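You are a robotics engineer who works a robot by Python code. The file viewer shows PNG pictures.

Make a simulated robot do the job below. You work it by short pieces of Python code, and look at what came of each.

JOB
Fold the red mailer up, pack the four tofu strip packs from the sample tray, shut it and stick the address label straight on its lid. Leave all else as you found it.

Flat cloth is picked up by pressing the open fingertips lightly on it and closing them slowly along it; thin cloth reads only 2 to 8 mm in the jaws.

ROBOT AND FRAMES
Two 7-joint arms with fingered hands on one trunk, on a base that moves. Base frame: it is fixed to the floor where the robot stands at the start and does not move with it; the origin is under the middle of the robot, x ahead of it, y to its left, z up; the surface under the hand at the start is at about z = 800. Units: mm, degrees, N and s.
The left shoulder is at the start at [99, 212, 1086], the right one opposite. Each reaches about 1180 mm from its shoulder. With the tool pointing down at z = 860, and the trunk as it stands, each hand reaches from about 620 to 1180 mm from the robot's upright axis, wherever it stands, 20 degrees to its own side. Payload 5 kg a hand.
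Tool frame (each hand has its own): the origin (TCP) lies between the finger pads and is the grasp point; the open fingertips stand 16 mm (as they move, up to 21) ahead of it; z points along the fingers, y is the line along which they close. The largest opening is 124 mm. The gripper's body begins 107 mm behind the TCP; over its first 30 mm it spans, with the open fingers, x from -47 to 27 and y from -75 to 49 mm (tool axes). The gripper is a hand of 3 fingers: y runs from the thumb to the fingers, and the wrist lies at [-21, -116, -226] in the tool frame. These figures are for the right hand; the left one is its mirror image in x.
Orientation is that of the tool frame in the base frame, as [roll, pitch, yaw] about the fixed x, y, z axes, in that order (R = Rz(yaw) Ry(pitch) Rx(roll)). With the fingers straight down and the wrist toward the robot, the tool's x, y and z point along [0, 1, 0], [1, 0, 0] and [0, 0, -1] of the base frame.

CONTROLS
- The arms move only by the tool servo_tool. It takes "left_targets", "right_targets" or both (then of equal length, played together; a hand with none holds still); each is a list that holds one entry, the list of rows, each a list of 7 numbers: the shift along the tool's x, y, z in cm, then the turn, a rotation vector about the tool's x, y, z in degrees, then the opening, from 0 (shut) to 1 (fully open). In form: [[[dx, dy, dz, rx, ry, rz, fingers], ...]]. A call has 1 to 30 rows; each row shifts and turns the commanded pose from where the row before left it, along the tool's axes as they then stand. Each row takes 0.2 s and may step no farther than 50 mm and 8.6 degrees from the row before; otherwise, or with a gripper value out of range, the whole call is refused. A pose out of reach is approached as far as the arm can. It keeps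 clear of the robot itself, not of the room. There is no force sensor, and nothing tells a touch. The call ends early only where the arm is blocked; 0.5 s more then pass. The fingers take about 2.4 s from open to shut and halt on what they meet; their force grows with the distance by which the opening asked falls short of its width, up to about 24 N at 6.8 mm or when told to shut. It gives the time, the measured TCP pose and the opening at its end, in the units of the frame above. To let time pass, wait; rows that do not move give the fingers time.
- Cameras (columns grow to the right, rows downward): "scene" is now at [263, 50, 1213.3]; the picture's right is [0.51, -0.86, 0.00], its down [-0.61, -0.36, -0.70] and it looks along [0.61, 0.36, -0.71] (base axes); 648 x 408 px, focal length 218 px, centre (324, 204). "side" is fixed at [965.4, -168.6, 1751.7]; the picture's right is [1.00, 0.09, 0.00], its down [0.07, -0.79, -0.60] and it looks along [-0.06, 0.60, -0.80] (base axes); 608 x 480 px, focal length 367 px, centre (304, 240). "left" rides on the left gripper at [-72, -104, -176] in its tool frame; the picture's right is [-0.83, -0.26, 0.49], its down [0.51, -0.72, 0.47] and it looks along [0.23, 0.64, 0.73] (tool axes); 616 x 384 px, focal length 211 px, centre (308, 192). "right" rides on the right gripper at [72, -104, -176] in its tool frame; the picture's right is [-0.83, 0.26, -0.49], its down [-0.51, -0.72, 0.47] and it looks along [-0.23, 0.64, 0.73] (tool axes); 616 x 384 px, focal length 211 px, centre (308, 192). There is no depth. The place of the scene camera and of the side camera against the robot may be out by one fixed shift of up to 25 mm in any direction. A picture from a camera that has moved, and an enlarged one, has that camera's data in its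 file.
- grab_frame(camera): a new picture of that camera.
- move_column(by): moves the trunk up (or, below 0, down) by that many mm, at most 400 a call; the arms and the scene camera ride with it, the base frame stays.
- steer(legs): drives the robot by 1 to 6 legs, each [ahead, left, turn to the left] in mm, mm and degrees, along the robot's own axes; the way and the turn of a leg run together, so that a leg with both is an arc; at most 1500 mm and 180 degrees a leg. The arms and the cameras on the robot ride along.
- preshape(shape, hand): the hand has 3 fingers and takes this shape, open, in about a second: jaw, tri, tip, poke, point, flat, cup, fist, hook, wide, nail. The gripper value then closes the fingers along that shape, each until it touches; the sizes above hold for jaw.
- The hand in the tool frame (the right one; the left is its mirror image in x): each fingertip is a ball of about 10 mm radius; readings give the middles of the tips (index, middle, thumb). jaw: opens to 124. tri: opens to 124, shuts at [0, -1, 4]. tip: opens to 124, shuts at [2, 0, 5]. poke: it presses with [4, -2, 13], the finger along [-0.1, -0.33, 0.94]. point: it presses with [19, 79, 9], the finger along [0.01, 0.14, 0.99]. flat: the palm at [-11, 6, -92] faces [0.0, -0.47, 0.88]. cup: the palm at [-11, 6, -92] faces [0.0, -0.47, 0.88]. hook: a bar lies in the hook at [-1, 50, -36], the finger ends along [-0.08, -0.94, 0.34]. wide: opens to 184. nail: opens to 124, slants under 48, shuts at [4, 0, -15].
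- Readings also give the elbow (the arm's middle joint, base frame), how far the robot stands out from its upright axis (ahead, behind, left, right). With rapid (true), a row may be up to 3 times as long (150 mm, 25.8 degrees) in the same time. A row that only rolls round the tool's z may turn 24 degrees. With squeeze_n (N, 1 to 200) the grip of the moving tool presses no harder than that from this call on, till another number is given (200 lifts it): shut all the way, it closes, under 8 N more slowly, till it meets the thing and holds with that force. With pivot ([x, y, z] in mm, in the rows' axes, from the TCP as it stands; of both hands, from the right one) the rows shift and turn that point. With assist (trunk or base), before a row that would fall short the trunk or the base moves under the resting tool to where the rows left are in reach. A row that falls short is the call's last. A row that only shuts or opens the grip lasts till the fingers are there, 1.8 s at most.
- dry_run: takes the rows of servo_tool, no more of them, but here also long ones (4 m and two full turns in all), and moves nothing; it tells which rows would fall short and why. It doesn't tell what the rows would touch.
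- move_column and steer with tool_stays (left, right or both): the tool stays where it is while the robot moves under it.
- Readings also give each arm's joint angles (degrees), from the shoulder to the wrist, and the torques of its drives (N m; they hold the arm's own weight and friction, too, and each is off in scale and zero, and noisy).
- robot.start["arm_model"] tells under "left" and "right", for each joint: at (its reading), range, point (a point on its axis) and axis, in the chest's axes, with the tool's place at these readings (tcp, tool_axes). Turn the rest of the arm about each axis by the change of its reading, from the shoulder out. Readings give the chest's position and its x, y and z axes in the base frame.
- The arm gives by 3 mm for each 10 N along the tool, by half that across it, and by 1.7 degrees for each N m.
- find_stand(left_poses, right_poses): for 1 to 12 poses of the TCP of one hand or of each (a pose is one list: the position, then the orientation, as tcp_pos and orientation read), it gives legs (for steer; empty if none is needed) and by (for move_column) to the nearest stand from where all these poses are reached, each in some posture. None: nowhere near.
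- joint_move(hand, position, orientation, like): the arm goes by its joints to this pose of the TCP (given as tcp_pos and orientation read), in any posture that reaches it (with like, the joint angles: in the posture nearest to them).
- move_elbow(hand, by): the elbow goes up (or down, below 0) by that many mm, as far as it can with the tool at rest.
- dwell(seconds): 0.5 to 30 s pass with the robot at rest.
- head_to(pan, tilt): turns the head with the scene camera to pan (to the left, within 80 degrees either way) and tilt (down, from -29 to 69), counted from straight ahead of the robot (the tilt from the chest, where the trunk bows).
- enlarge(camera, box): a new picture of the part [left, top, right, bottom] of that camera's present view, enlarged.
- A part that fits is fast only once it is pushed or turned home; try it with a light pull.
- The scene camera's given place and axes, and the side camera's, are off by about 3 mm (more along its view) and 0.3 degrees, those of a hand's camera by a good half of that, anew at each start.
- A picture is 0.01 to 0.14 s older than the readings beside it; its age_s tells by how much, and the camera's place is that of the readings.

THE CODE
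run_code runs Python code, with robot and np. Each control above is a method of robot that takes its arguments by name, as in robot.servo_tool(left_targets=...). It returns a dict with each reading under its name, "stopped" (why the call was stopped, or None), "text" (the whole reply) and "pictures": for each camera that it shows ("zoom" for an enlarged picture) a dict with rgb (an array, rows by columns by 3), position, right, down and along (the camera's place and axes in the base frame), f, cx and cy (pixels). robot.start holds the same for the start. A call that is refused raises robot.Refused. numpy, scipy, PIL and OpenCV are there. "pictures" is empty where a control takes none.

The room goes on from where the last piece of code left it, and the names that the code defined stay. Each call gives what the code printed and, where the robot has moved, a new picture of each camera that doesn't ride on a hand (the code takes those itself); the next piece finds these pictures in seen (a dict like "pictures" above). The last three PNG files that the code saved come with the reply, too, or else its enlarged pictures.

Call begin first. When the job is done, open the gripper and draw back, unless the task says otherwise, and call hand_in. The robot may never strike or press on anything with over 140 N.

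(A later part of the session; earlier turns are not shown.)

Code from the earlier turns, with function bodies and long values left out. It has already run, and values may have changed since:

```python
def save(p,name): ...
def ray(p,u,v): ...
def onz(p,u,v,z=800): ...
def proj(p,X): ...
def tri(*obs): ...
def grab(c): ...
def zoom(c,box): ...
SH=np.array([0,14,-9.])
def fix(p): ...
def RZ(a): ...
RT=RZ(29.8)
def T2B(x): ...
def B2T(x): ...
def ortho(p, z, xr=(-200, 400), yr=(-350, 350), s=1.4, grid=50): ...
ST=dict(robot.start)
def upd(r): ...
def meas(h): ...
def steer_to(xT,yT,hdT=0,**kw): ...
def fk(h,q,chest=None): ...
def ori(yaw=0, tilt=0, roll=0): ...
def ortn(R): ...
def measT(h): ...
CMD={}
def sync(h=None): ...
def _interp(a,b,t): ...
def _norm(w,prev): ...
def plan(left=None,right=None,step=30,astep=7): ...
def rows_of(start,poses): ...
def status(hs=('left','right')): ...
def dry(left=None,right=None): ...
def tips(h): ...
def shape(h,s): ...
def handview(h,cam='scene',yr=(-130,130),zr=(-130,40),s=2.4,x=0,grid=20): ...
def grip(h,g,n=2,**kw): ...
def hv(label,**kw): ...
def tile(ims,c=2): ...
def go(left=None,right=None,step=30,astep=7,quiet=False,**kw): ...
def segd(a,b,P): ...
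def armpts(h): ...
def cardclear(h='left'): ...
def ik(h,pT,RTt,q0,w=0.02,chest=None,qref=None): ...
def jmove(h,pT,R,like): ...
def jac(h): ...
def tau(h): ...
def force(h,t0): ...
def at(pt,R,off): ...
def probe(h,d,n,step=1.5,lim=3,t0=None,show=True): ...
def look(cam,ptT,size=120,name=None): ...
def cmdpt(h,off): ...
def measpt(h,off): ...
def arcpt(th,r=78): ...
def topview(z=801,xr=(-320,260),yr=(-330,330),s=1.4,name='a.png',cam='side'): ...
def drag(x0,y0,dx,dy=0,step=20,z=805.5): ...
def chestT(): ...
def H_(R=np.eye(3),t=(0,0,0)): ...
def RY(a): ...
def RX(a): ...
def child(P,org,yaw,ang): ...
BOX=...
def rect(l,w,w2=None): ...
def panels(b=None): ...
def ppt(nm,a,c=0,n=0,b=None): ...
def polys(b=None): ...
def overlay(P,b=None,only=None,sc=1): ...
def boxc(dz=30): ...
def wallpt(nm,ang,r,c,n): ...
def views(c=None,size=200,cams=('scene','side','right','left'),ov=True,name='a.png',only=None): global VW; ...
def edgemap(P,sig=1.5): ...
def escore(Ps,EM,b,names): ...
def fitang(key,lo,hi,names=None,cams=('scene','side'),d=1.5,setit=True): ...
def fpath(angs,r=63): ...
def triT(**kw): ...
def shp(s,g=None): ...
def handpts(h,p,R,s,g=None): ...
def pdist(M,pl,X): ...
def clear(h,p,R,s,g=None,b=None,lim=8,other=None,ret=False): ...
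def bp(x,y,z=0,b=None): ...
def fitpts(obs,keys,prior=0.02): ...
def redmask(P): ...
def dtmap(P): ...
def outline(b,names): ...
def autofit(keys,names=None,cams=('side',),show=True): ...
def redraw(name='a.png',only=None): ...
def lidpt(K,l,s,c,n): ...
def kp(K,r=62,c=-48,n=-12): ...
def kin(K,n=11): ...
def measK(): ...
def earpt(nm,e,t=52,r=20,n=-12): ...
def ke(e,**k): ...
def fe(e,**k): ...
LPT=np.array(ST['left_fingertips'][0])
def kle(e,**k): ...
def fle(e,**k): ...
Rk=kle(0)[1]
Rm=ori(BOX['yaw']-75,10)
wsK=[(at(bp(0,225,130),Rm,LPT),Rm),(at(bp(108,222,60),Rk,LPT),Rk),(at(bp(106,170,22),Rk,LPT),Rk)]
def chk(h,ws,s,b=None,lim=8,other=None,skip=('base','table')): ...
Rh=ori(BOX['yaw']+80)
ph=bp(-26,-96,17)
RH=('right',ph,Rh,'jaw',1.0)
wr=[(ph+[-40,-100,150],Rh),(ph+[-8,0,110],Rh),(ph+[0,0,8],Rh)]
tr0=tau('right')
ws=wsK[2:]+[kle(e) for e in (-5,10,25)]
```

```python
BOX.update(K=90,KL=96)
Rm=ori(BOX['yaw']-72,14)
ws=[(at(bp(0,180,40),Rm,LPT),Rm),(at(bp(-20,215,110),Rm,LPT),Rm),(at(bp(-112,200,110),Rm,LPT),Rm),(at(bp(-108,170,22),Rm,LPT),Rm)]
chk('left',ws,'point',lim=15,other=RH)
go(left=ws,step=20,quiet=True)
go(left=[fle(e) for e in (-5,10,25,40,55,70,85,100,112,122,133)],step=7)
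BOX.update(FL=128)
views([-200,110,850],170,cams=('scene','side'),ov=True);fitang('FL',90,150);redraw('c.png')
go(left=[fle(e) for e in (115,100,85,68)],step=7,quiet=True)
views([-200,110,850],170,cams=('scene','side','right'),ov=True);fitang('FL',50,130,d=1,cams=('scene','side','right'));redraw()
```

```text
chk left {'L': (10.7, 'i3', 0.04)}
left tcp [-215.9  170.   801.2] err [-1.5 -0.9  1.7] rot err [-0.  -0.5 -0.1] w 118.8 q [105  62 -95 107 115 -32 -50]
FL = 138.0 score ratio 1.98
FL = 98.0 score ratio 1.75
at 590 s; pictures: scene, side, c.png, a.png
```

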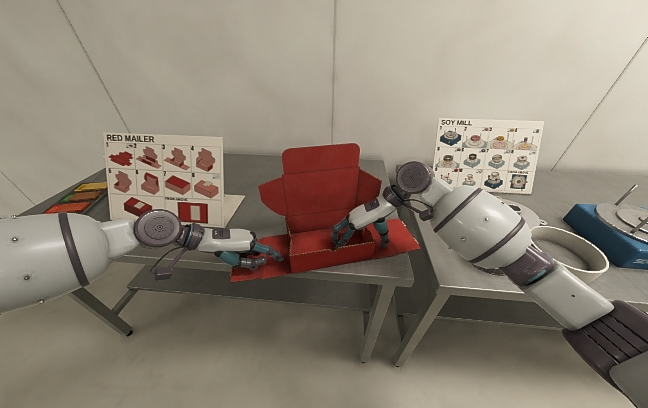

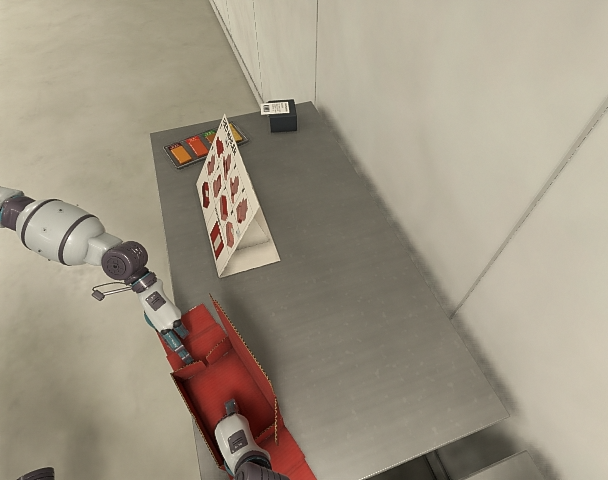

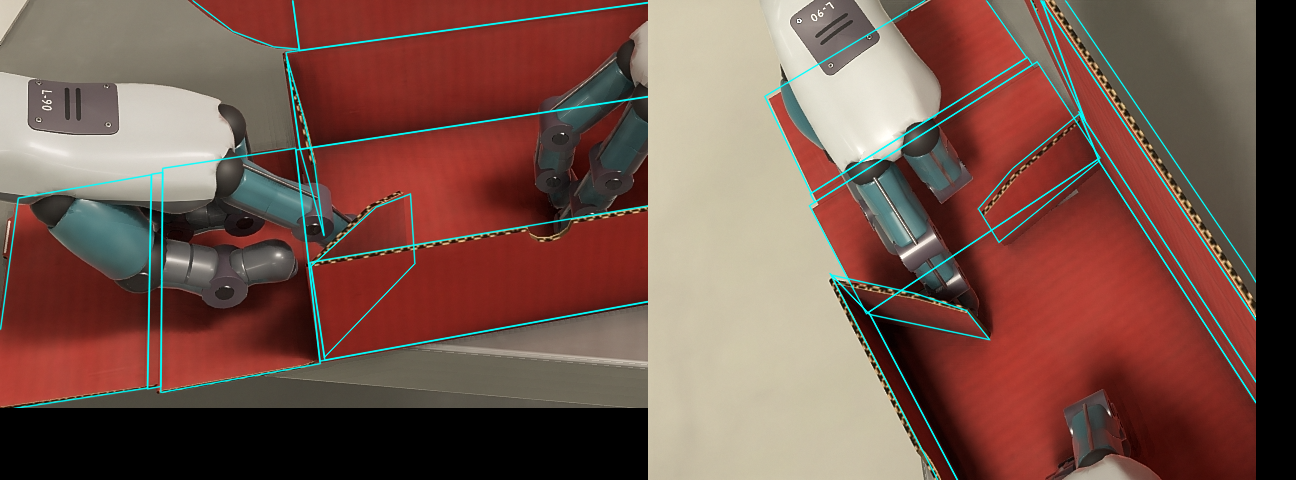

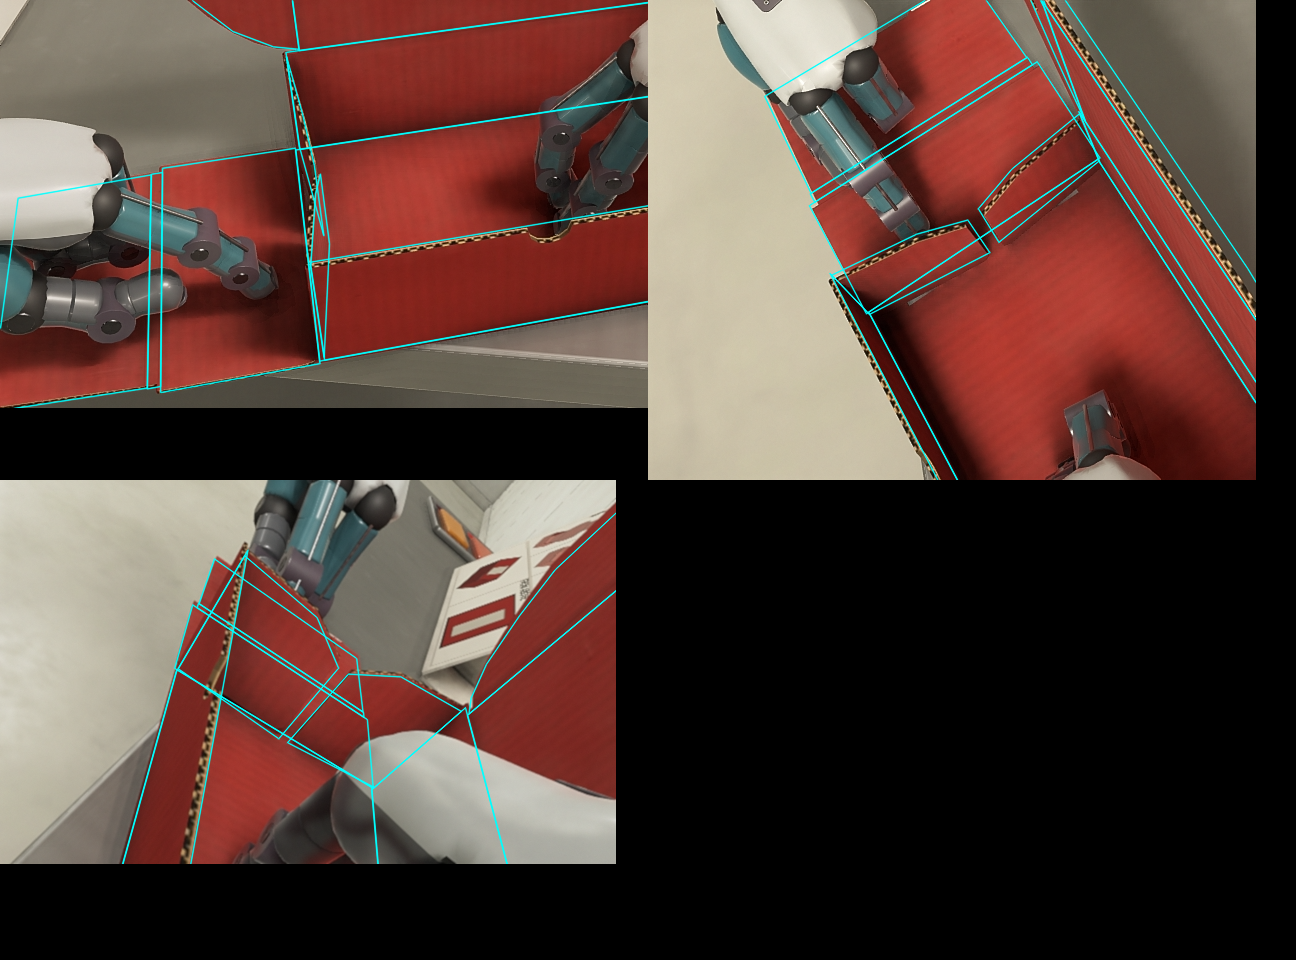

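```python
BOX.update(K=91,KL=95,FL=95,F=88)
p=CMD['left'][0].copy()
go(left=[(at(bp(-40,220,40),Rm,LPT),Rm),(at(bp(-70,300,120),Rm,LPT),Rm)],quiet=True)
shape('left','flat');grip('left',1.0,3);LFT=np.array(ST['left_fingertips'][1]);print(ST['left_fingertips'])
def sidept(nm,a,d,r3,x,n):
    s=1 if nm=='L' else -1
    b={**BOX,nm:a,nm+'2':d,nm+'3':d};return ppt(nm+'3',r3,-s*x,n,b),b
S1=[(0,0,-45,-55,10),(6,4,-45,-55,10),(14,9,-45,-55,10),(25,12,-42,-58,10),(40,13,-38,-62,10),(55,13,-30,-66,10),(70,13,-20,-70,8),(82,14,-8,-73,6),(91,16,0,-75,4),(91,26,5,-76,0),(91,36,8,-77,-4),(91,46,10,-78,-8),(91,54,10,-78,-12),(91,61,10,-78,-16)]
P1=[]
for a,d,x,yw,tl in S1:
    pt,b=sidept('L',a,d,56,x,-12);R=ori(BOX['yaw']+yw,tl);w=(at(pt,R,LFT),R);P1.append(w)
    print(a,d,clear('left',*w,'flat',None,b,lim=10,other=RH))
R=P1[0][1];wsin=[(at(bp(-70,325,40),R,LFT),R),(at(bp(-70,320,-32),R,LFT),R),(at(bp(-45,262,-28),R,LFT),R)]
chk('left',wsin,'flat',lim=15)
dry(left=wsin+P1)
```

```text
[[-16.1, 118.1, -29.8], [15.3, 130.1, -23.6], [-53.6, 68.6, -58.7]]
0 0 {'L3': (-10.6, 'm2')}
6 4 {'L3': (-11.1, 'm2')}
14 9 {'L3': (-4.4, 'm2')}
25 12 {'L3': (-2.9, 'i3')}
40 13 {'L3': (-2.3, 'i3')}
55 13 {'L3': (-0.2, 'm3')}
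70 13 {'L3': (-0.4, 'm3')}
82 14 {'L3': (-0.4, 'm3')}
91 16 {'L3': (-0.4, 'm3')}
91 26 {'L3': (-0.3, 'm3')}
91 36 {'L3': (-0.2, 'm3')}
91 46 {'L3': (0.0, 'm3')}
91 54 {'L3': (0.2, 'm3')}
91 61 {'L3': (0.4, 'm3')}
chk left {'L3': (-3.7, 'm2', 1.0)}
every row is in reach
left fingertips at the last pose, as now bent (base frame): [[707.0, 82.0, 873.0], [734.0, 101.0, 864.0], [654.0, 77.0, 913.0]]
at 597 s; pictures: scene, side
```

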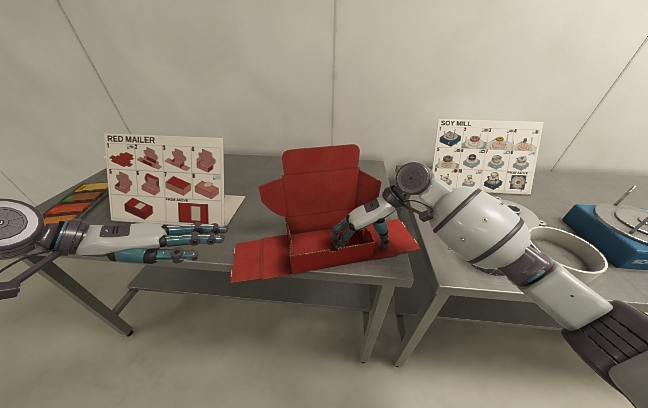

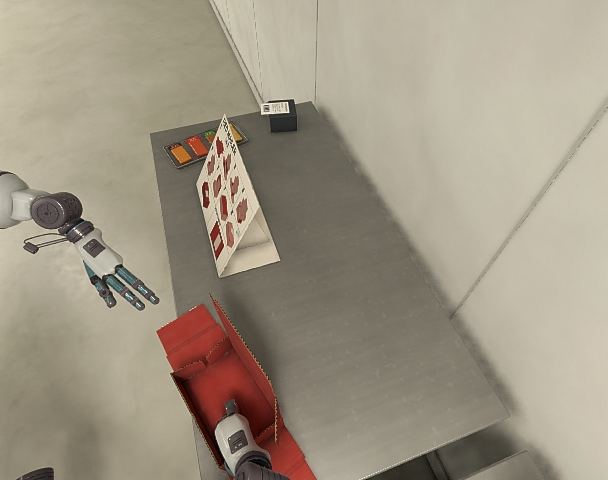

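```python
go(left=wsin,step=15)
go(left=P1[:6],step=8)
BOX.update(L=55,L2=13,L3=13)
views([-200,130,870],200,cams=('scene','side','right'),ov=True)
```

```text
left tcp [-365.2  330.2  729.2] err [-2.4 -0.1  2. ] rot err [ 0.2 -0.3 -0.1] w 118.8 q [  95   87 -101  126   57  -15    9]
left tcp [-319.8  279.6  880.6] err [-3.2  0.6  1.3] rot err [ 0.1 -0.4  0.1] w 0.1 q [103  85 -87 128  92 -34 -16]
at 611 s; pictures: scene, side, a.png
```

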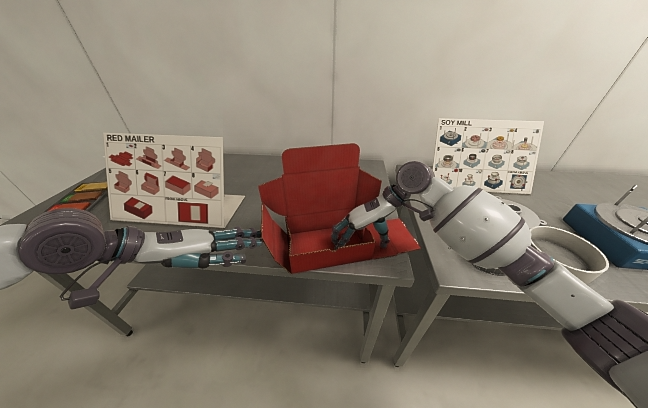

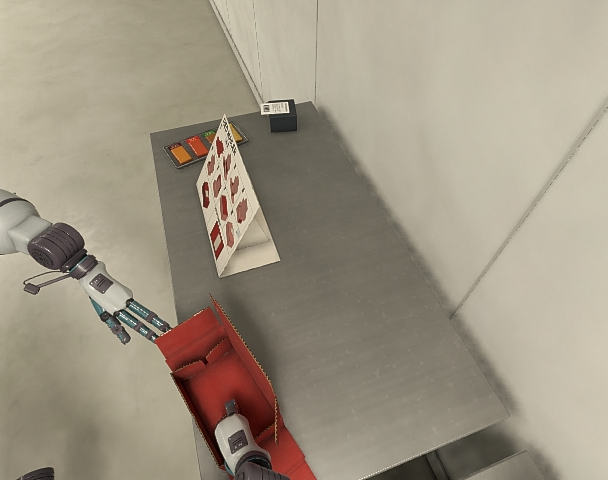

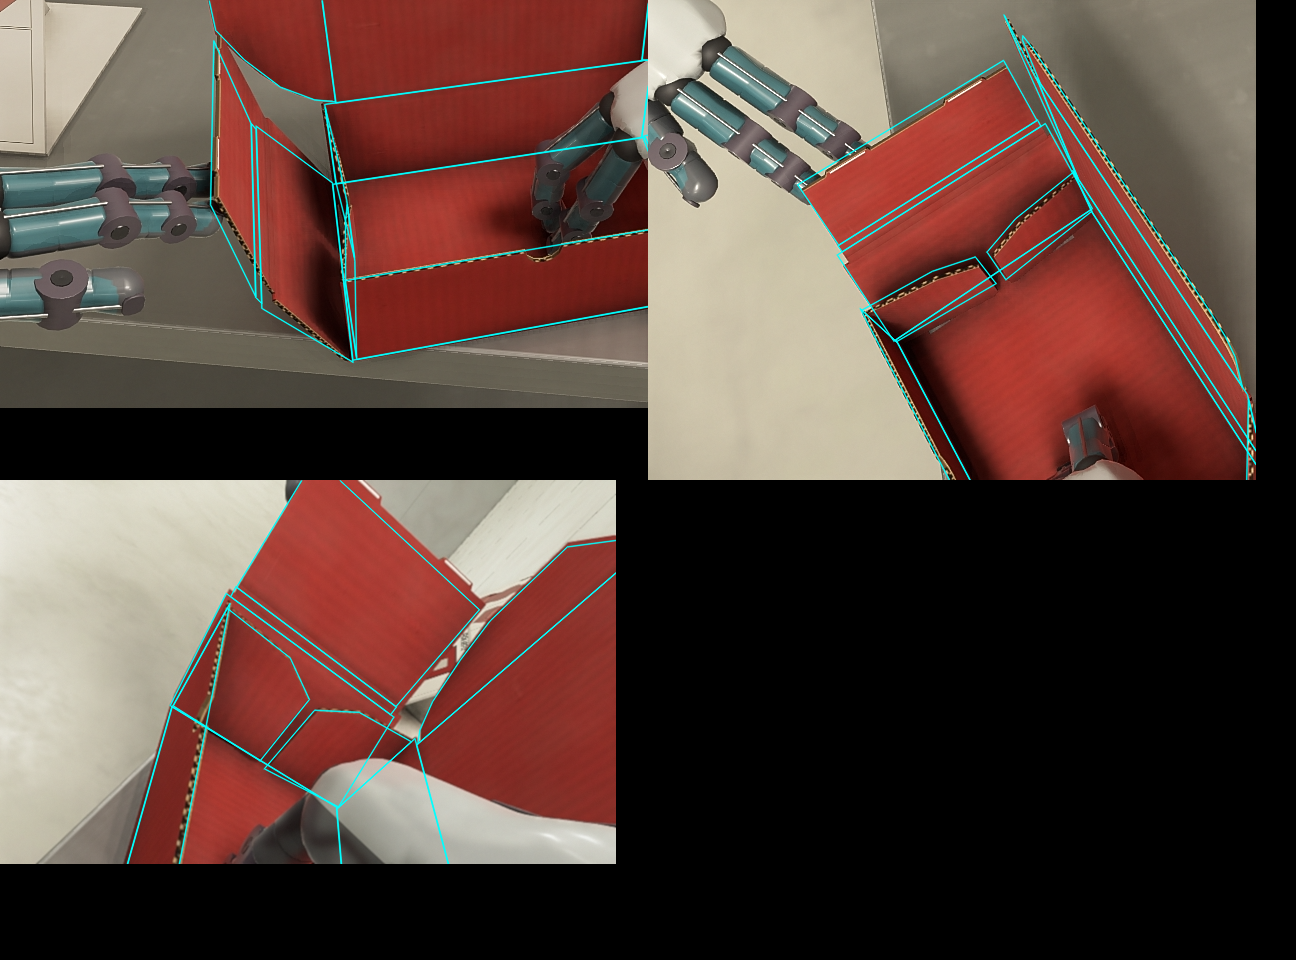

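```python
go(left=P1[6:10],step=6)
BOX.update(L=91,L2=26,L3=26)
views([-190,110,880],180,cams=('scene','side','right'),ov=True)
```

```text
left tcp [-248.6  198.3  907. ] err [-4.1  0.5  1.5] rot err [-0.2 -0.4  0.1] w 119.0 q [113  65 -88 118  93 -50 -14]
at 619 s; pictures: scene, side, a.png
```

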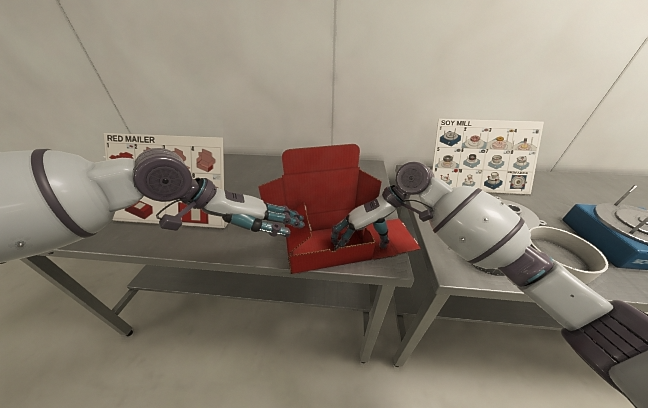

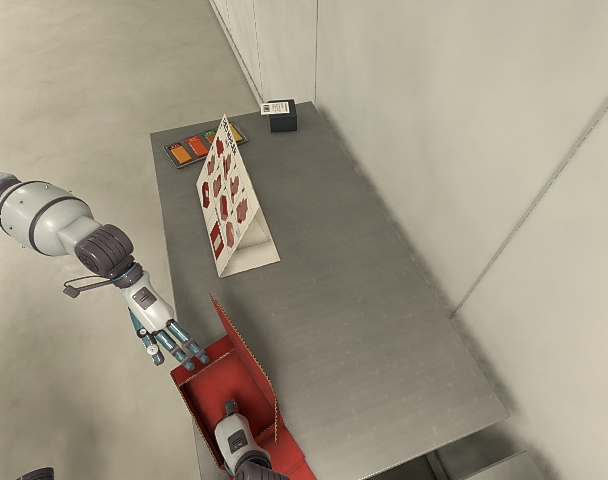

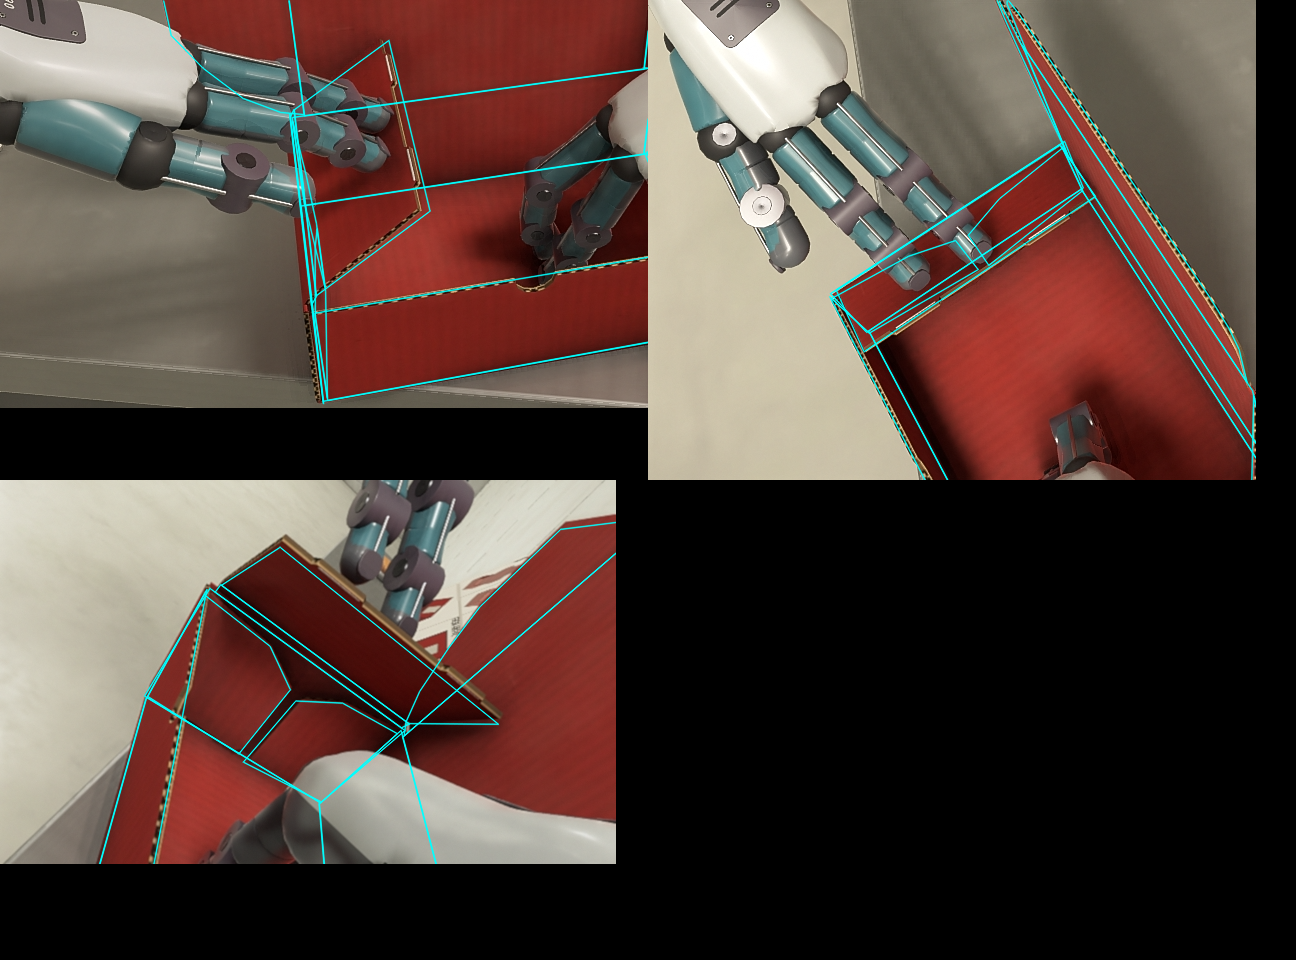

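```python
go(left=P1[10:],step=5)
BOX.update(L=91,L2=61,L3=61)
views([-190,100,860],150,cams=('scene','side','right','left'),ov=True)
```

```text
left tcp [-234.9  183.   877.9] err [-2.6 -1.3  2.1] rot err [-0.2 -0.4 -0.3] w 119.0 q [118  55 -94 112  89 -64  -9]
at 625 s; pictures: scene, side, a.png
```

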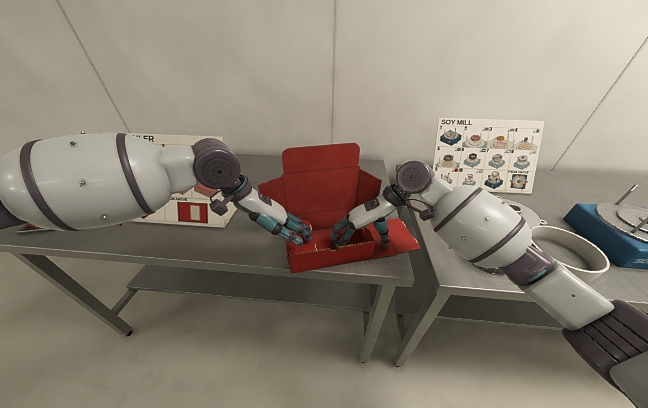

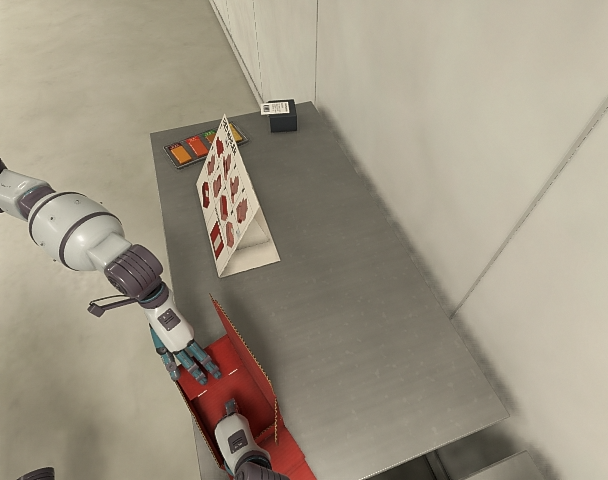

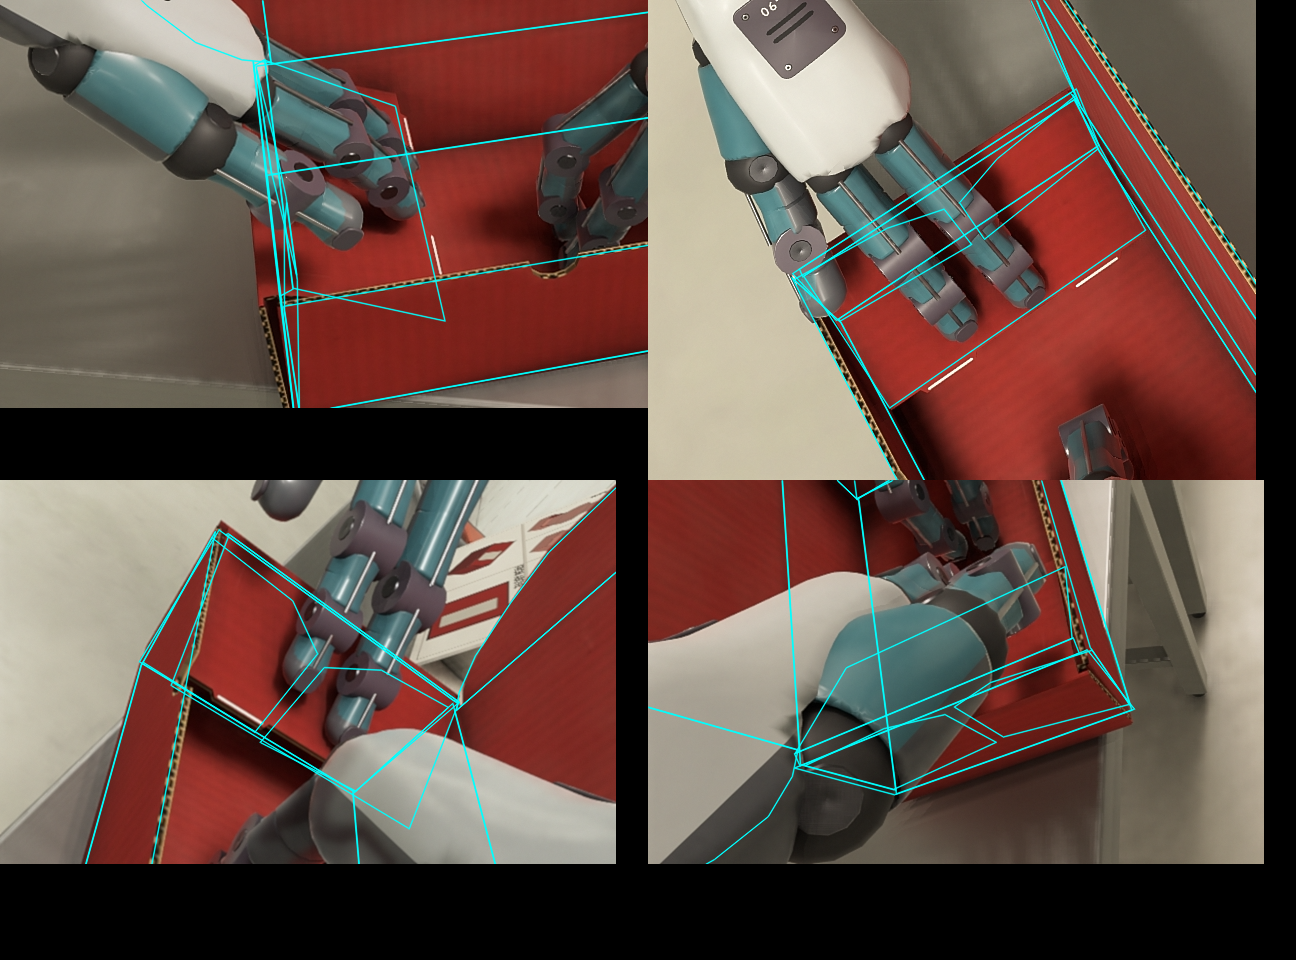

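```python
R=ori(BOX['yaw']-78,-10)
go(left=[(at(bp(10,85,95),R,LFT),R),(at(bp(10,105,135),R,LFT),R),(at(bp(5,150,175),R,LFT),R),(at(bp(-10,210,190),R,LFT),R)],step=8)
BOX.update(L=60,L2=35,L3=35)
views([-190,130,880],190,cams=('scene','side','right','left'),ov=True)
```

```text
left tcp [-287.6  328.5  990.1] err [-3.2  0.2 -0.3] rot err [ 0.3 -0.2 -0.1] w 119.0 q [124  75 -87 118 104 -70 -25]
at 636 s; pictures: scene, side, a.png
```

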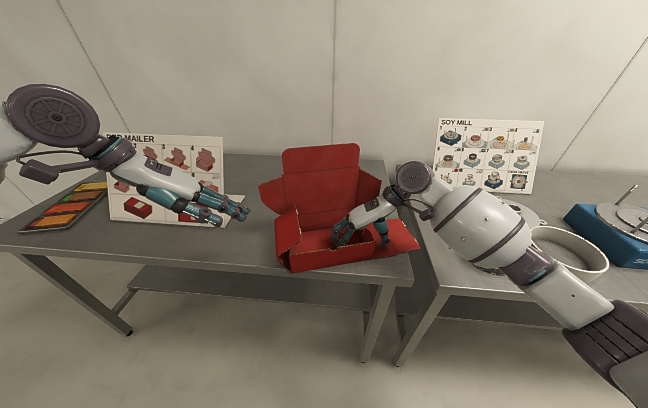

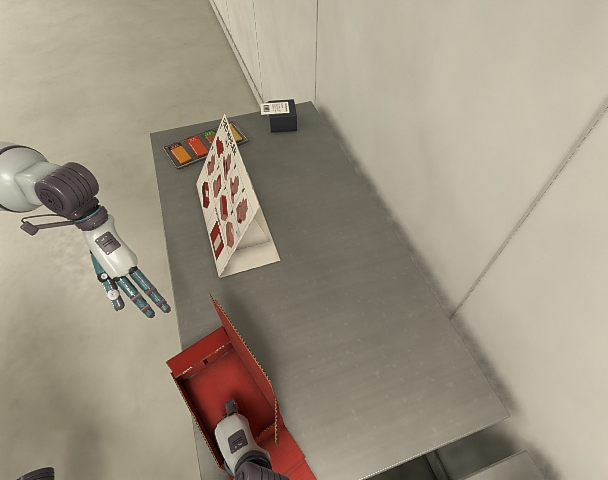

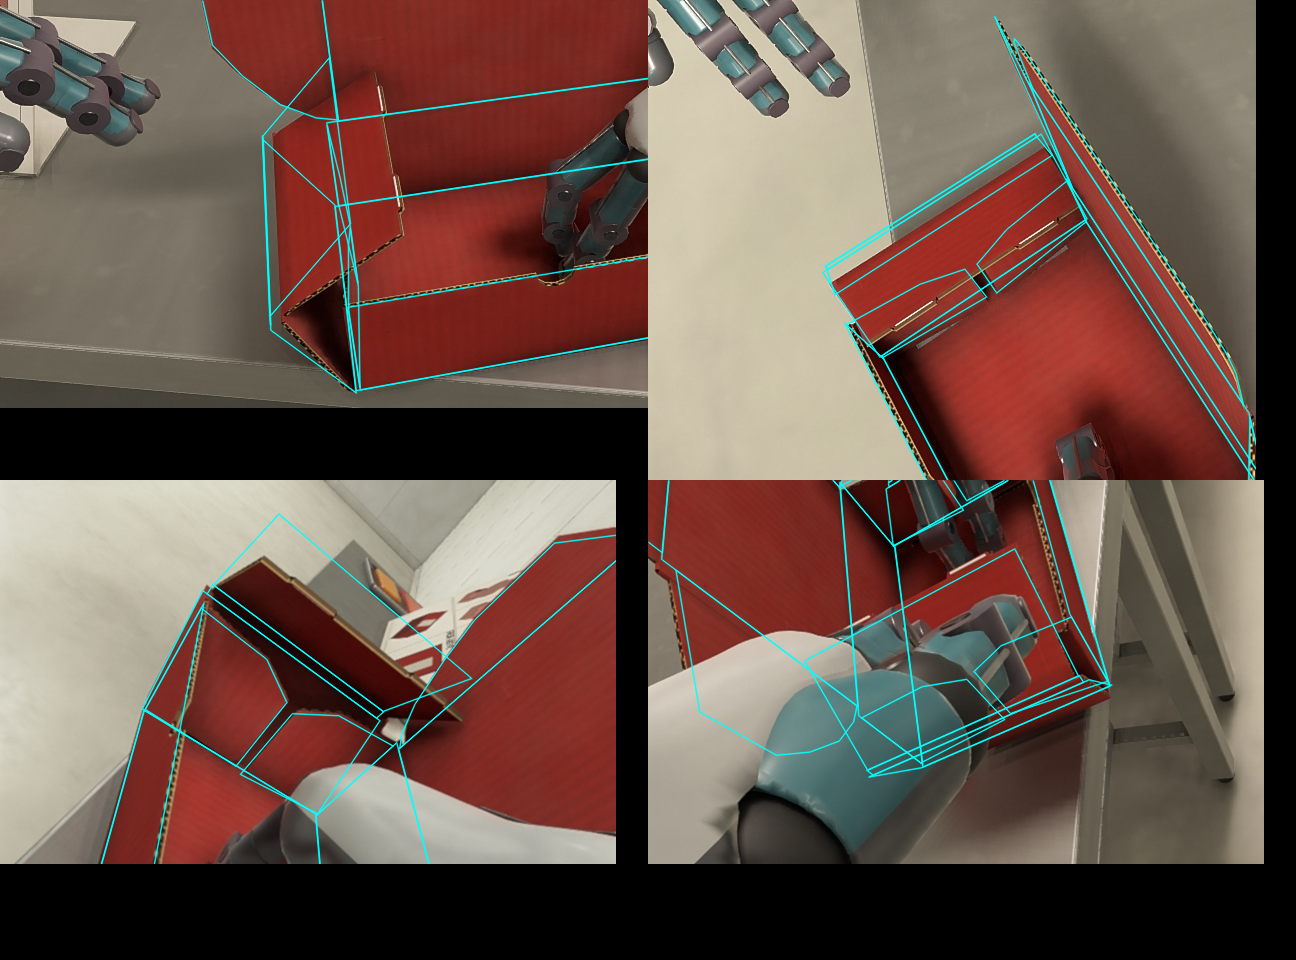

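```python
SH=SH+RT@np.array([0,2.5,0]);BOX['y']+=2.5
VW={k:look(k,[-190,130,880],190) for k in('scene','side','right')}
BOX.update(L=65,L2=45,L3=45);autofit(['L','L2','L3'],['L','L3'],cams=('side','scene','right'))
shape('left','jaw');grip('left',0.7,2);print(ST['left_fingertips'])
def pinchpose(nm,a,d,r3=44,r=44,x0=-8,nf=-11.5,nt=-11.5,dyaw=0,tilt=None,d3=None):
    s=1 if nm=='L' else -1
    b={**BOX,nm:a,nm+'2':d,nm+'3':d if d3 is None else d3}
    Pf=ppt(nm+'3',r3,-s*x0,nf,b);Pt=ppt(nm,r,-s*x0,nt,b);v=Pf-Pt
    tl=np.degrees(np.arctan2(v[2],np.linalg.norm(v[:2]))) if tilt is None else tilt
    R=ori(BOX['yaw']-s*(90-dyaw),tl);g=max(0,(np.linalg.norm(v)-21)/124)
    return ((Pf+Pt)/2-R@np.array([0,0,4.]),R,g),b
S2=[(65,45),(72,45),(80,45),(88,46),(90.5,52),(91,60),(91,68),(91,75),(91,81),(91,86)]
P2=[]
for a,d in S2:
    w,b=pinchpose('L',a,d);P2.append(w);print(a,d,round(w[2],2),round(np.degrees(np.arcsin(w[1][2,1]))),clear('left',w[0],w[1],'jaw',w[2],b,lim=10,other=RH))
w0,b=pinchpose('L',65,45,nf=-28,nt=-28);pre=[(w0[0]+[0,0,50],w0[1],w0[2]),w0]
chk('left',pre,'jaw',lim=15,other=RH)
dry(left=pre+P2)
```

```text
{'L': 69.3, 'L2': 39.4, 'L3': 40.2} inliers 0.7
[[-7.8, 51.8, 4.8], [16.3, 53.9, 4.6], [0.2, -53.3, 3.3]]
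65 45 0.47 65 {'L': (-1.2, 't3'), 'L3': (-2.7, 'i3'), 'table': (6.3, 'wrist')}
72 45 0.47 58 {'L': (-1.2, 't3'), 'L3': (-2.7, 'i3')}
80 45 0.47 50 {'L': (-1.2, 't3'), 'L3': (-2.7, 'i3')}
88 46 0.46 41 {'FL': (8.8, 't3'), 'L': (-1.3, 't3'), 'L3': (-2.8, 'i3')}
90.5 52 0.42 32 {'FL': (6.5, 't3'), 'KL': (9.7, 't3'), 'L': (-1.6, 't3'), 'L3': (-2.8, 'i3')}
91 60 0.37 22 {'FL': (6.0, 't3'), 'KL': (9.2, 't3'), 'L': (-1.8, 't3'), 'L3': (-2.9, 'i3')}
91 68 0.3 13 {'FL': (6.1, 't3'), 'KL': (9.4, 't3'), 'L': (-1.6, 't3'), 'L3': (-2.8, 'i3')}
91 75 0.23 4 {'FL': (6.4, 't3'), 'KL': (9.6, 't3'), 'L': (-1.3, 't3'), 'L3': (-2.8, 'i3')}
91 81 0.17 -4 {'FL': (6.7, 't3'), 'KL': (9.8, 't3'), 'L': (-1.1, 't3'), 'L3': (-2.8, 'i3')}
91 86 0.12 -11 {'FL': (2.7, 'i3'), 'KL': (2.6, 'm3'), 'L': (-0.8, 't3'), 'L2': (7.1, 't2'), 'L3': (-2.7, 'i3')}
chk left {'L': (5.4, 't3', 0.82), 'L2': (5.4, 't3', 0.82), 'L3': (6.8, 't3', 0.77)}
every row is in reach
left fingertips at the last pose, as now bent (base frame): [[711.0, 87.0, 831.0], [729.0, 104.0, 831.0], [647.0, 171.0, 853.0]]
at 643 s; pictures: scene, side, 842_zoom.png, 844_zoom.png, 846_zoom.png
```

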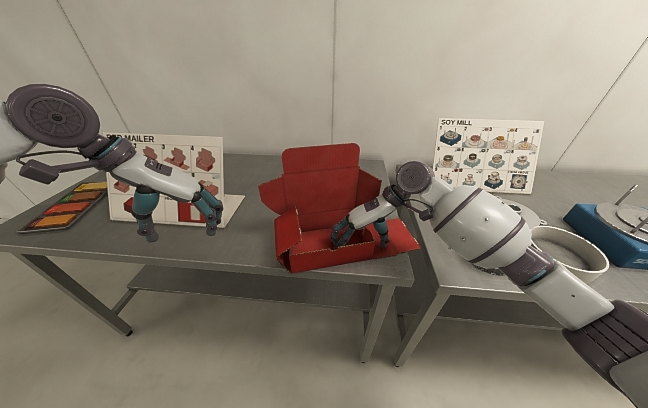

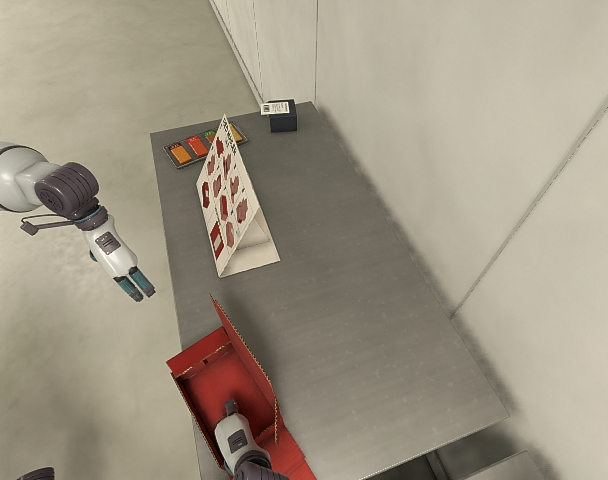

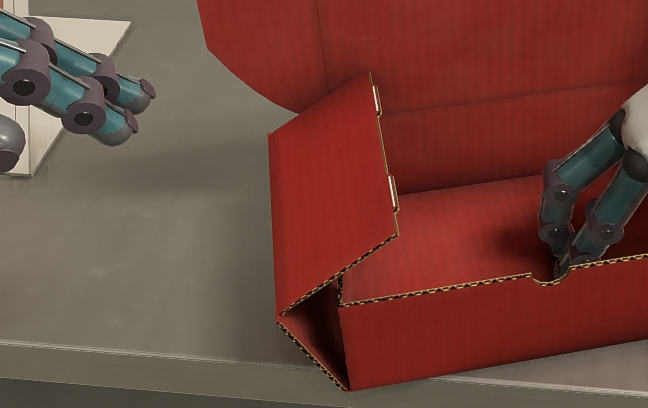

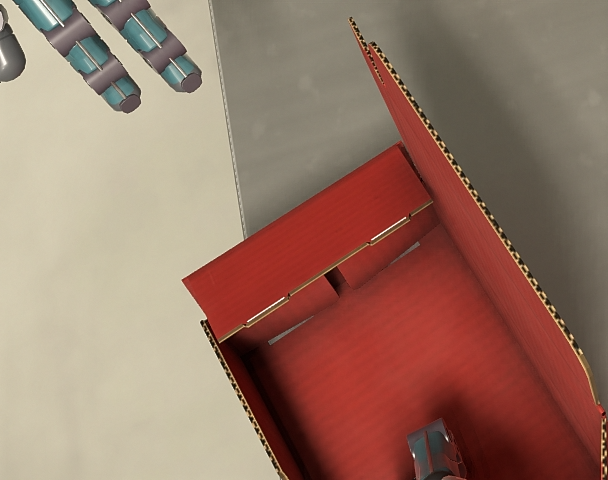

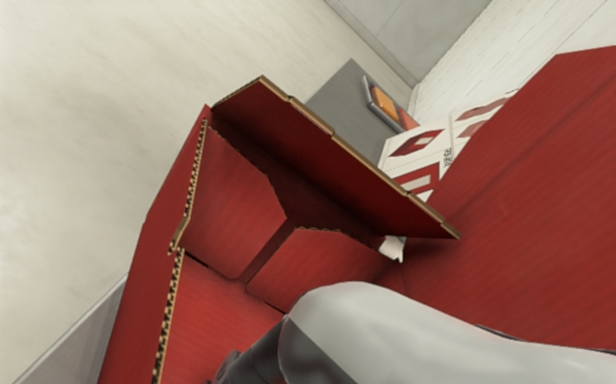

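```python
def thumbpose(nm,a,r,tilt,g,x0=-8,nt=-11.5,dyaw=0):
    s=1 if nm=='L' else -1
    Pt=ppt(nm,r,-s*x0,nt,{**BOX,nm:a});R=ori(BOX['yaw']-s*(90-dyaw),tilt)
    return (Pt+R@np.array([0,10.5+62*g,-3.]),R,g)
T2=[(69,55,33,0.8,-25,40),(69,55,33,0.8,-11.5,40),(80,54,33,0.8,-11.5,40),(90.5,52,33,0.8,-11.5,40),(90.5,50,34,0.62,-11.5,42),(90.5,48,33,0.52,-11.5,47)]
PA=[]
for a,r,tl,g,nt,d in T2:
    w=thumbpose('L',a,r,tl,g,nt=nt);PA.append(w);print(a,g,clear('left',w[0],w[1],'jaw',g,{**BOX,'L':a,'L2':d,'L3':d},lim=15,other=RH))
pre=[(PA[0][0]-PA[0][1]@np.array([0,0,70.]),PA[0][1],0.8),PA[0]]
chk('left',pre,'jaw',lim=15,other=RH)
go(left=pre,step=15);cardclear()
go(left=PA[1:4],step=5)
BOX.update(L=90,L2=40,L3=40)
views([-190,100,870],160,cams=('scene','side','right','left'),ov=True)
```

```text
69 0.8 {'L': (13.2, 't3'), 'L3': (-8.0, 'i2')}
69 0.8 {'L': (-0.3, 't3'), 'L2': (7.9, 't2'), 'L3': (4.8, 'i2')}
80 0.8 {'L': (-0.3, 't3'), 'L2': (12.1, 't3'), 'L3': (4.1, 'i2')}
90.5 0.8 {'FL': (7.7, 't3'), 'KL': (10.7, 't3'), 'L': (-0.3, 't3'), 'L3': (9.0, 'i3')}
90.5 0.62 {'FL': (6.9, 't3'), 'KL': (9.9, 't3'), 'L': (-1.2, 't3'), 'L3': (-0.0, 'i3')}
90.5 0.52 {'FL': (6.4, 't3'), 'KL': (9.5, 't3'), 'L': (-1.7, 't3'), 'L3': (0.6, 'i3')}
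chk left {'L3': (-8.4, 'i2', 1.0), 'L': (13.5, 't3', 1.0)}
left tcp [-195.5  121.3  880.2] err [-1.9 -1.7  1.6] rot err [-0.2 -0.6 -0.1] w 98.7 q [ 94  60 -78 104 140 -35 -74]
card clearance: upper 499 fore 141 hand 166 cam 259 elbow [-561.1  617.5 1070.9] wrist [-221.1  341.  1006. ]
left tcp [-188.3   92.4  889.2] err [-1.5  0.7  0.9] rot err [-0.  -0.4 -0.2] w 101.0 q [ 97  57 -80 104 138 -33 -71]
at 653 s; pictures: scene, side, a.png
```

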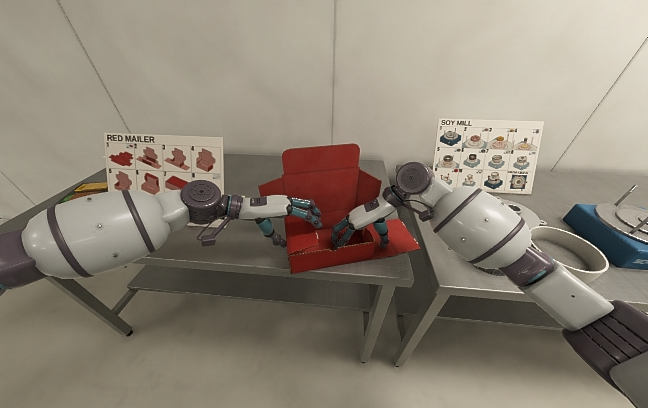

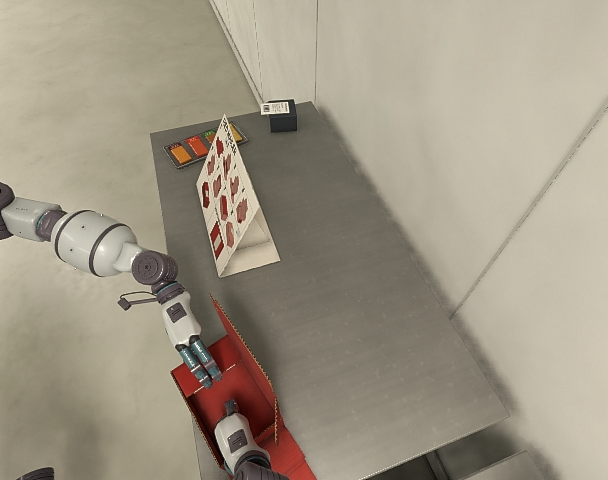

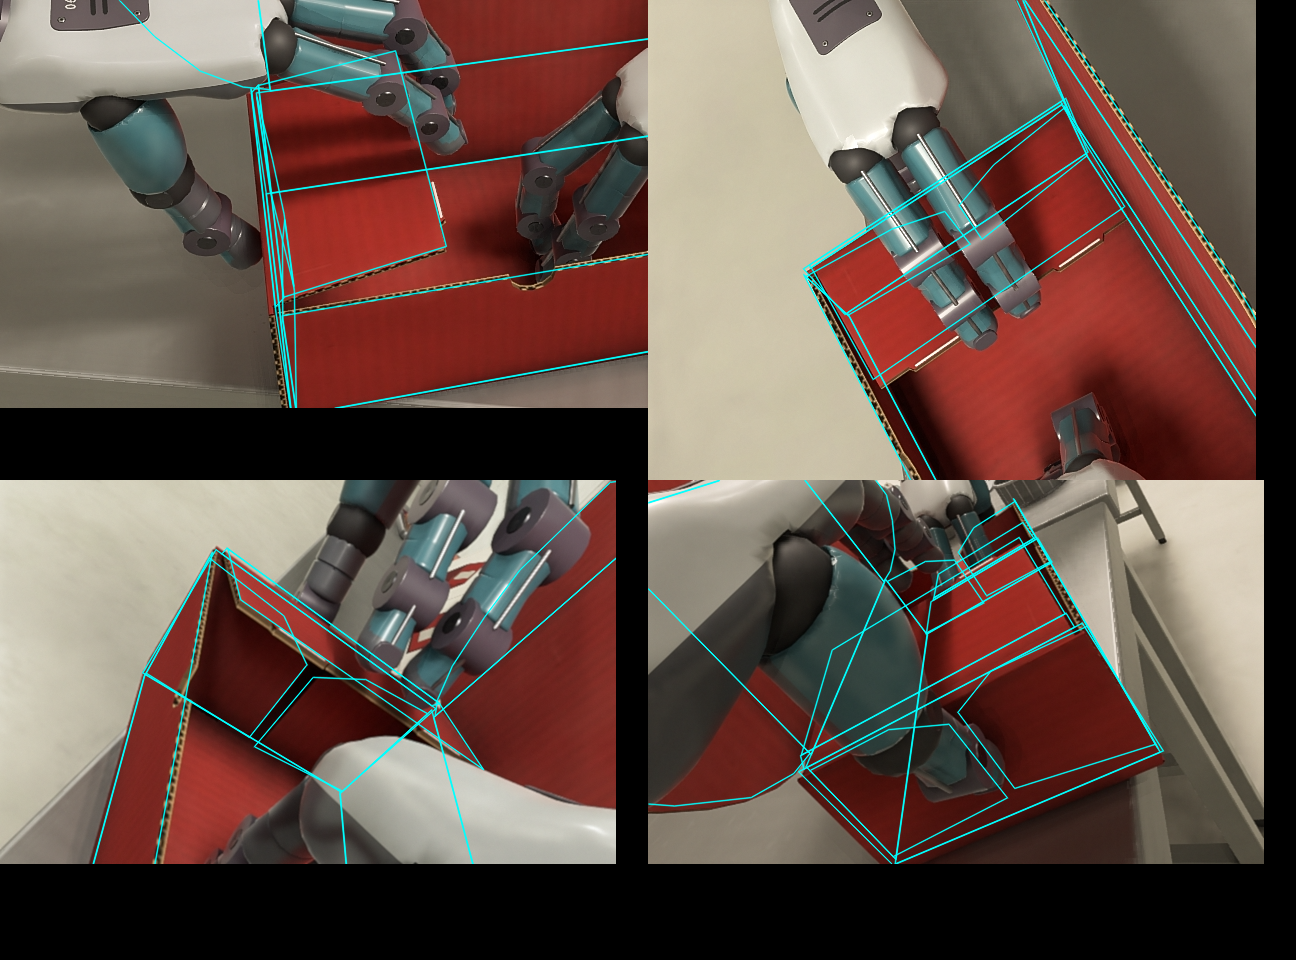

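```python
def rowsgo(h,ws,**kw): return go(**{h:ws},step=45,astep=8.4,**kw)
def between(a,b,n): return [tuple(_interp(list(a),list(b),(i+1)/n)) for i in range(n)]
seq=between(PA[3],PA[4],4)+between(PA[4],PA[5],3)+between(PA[5],P2[4],3)
tl0=tau('left')
rowsgo('left',seq);print(ST['left_fingertips'])
seq=between(P2[4],P2[5],2)+between(P2[5],P2[6],2)+between(P2[6],P2[7],2)
rowsgo('left',seq);print(ST['left_fingertips'],force('left',tl0))
BOX.update(L=91,L2=75,L3=75)
views([-190,100,850],140,cams=('scene','side','right','left'),ov=True)
```

```text
left tcp [-193.9  113.9  866.3] err [-3.   3.  -1.7] rot err [ 0.3 -0.4  0.1] w 75.9 q [ 96  59 -81 104 139 -34 -73]
[[-8.2, 32.8, 4.2], [14.1, 29.8, 2.3], [0.0, -54.6, 5.3]]
left tcp [-193.1  113.7  847.8] err [-1.3 -1.3 -3.1] rot err [-0.6 -0.6 -0. ] w 60.6 q [ 119   52 -103  105  109  -40  -37]
[[-8.0, 34.2, 2.9], [15.3, 29.3, 3.0], [-0.4, -45.6, 4.1]] [ 5.6 -0.   4. ]
at 662 s; pictures: scene, side, a.png
```

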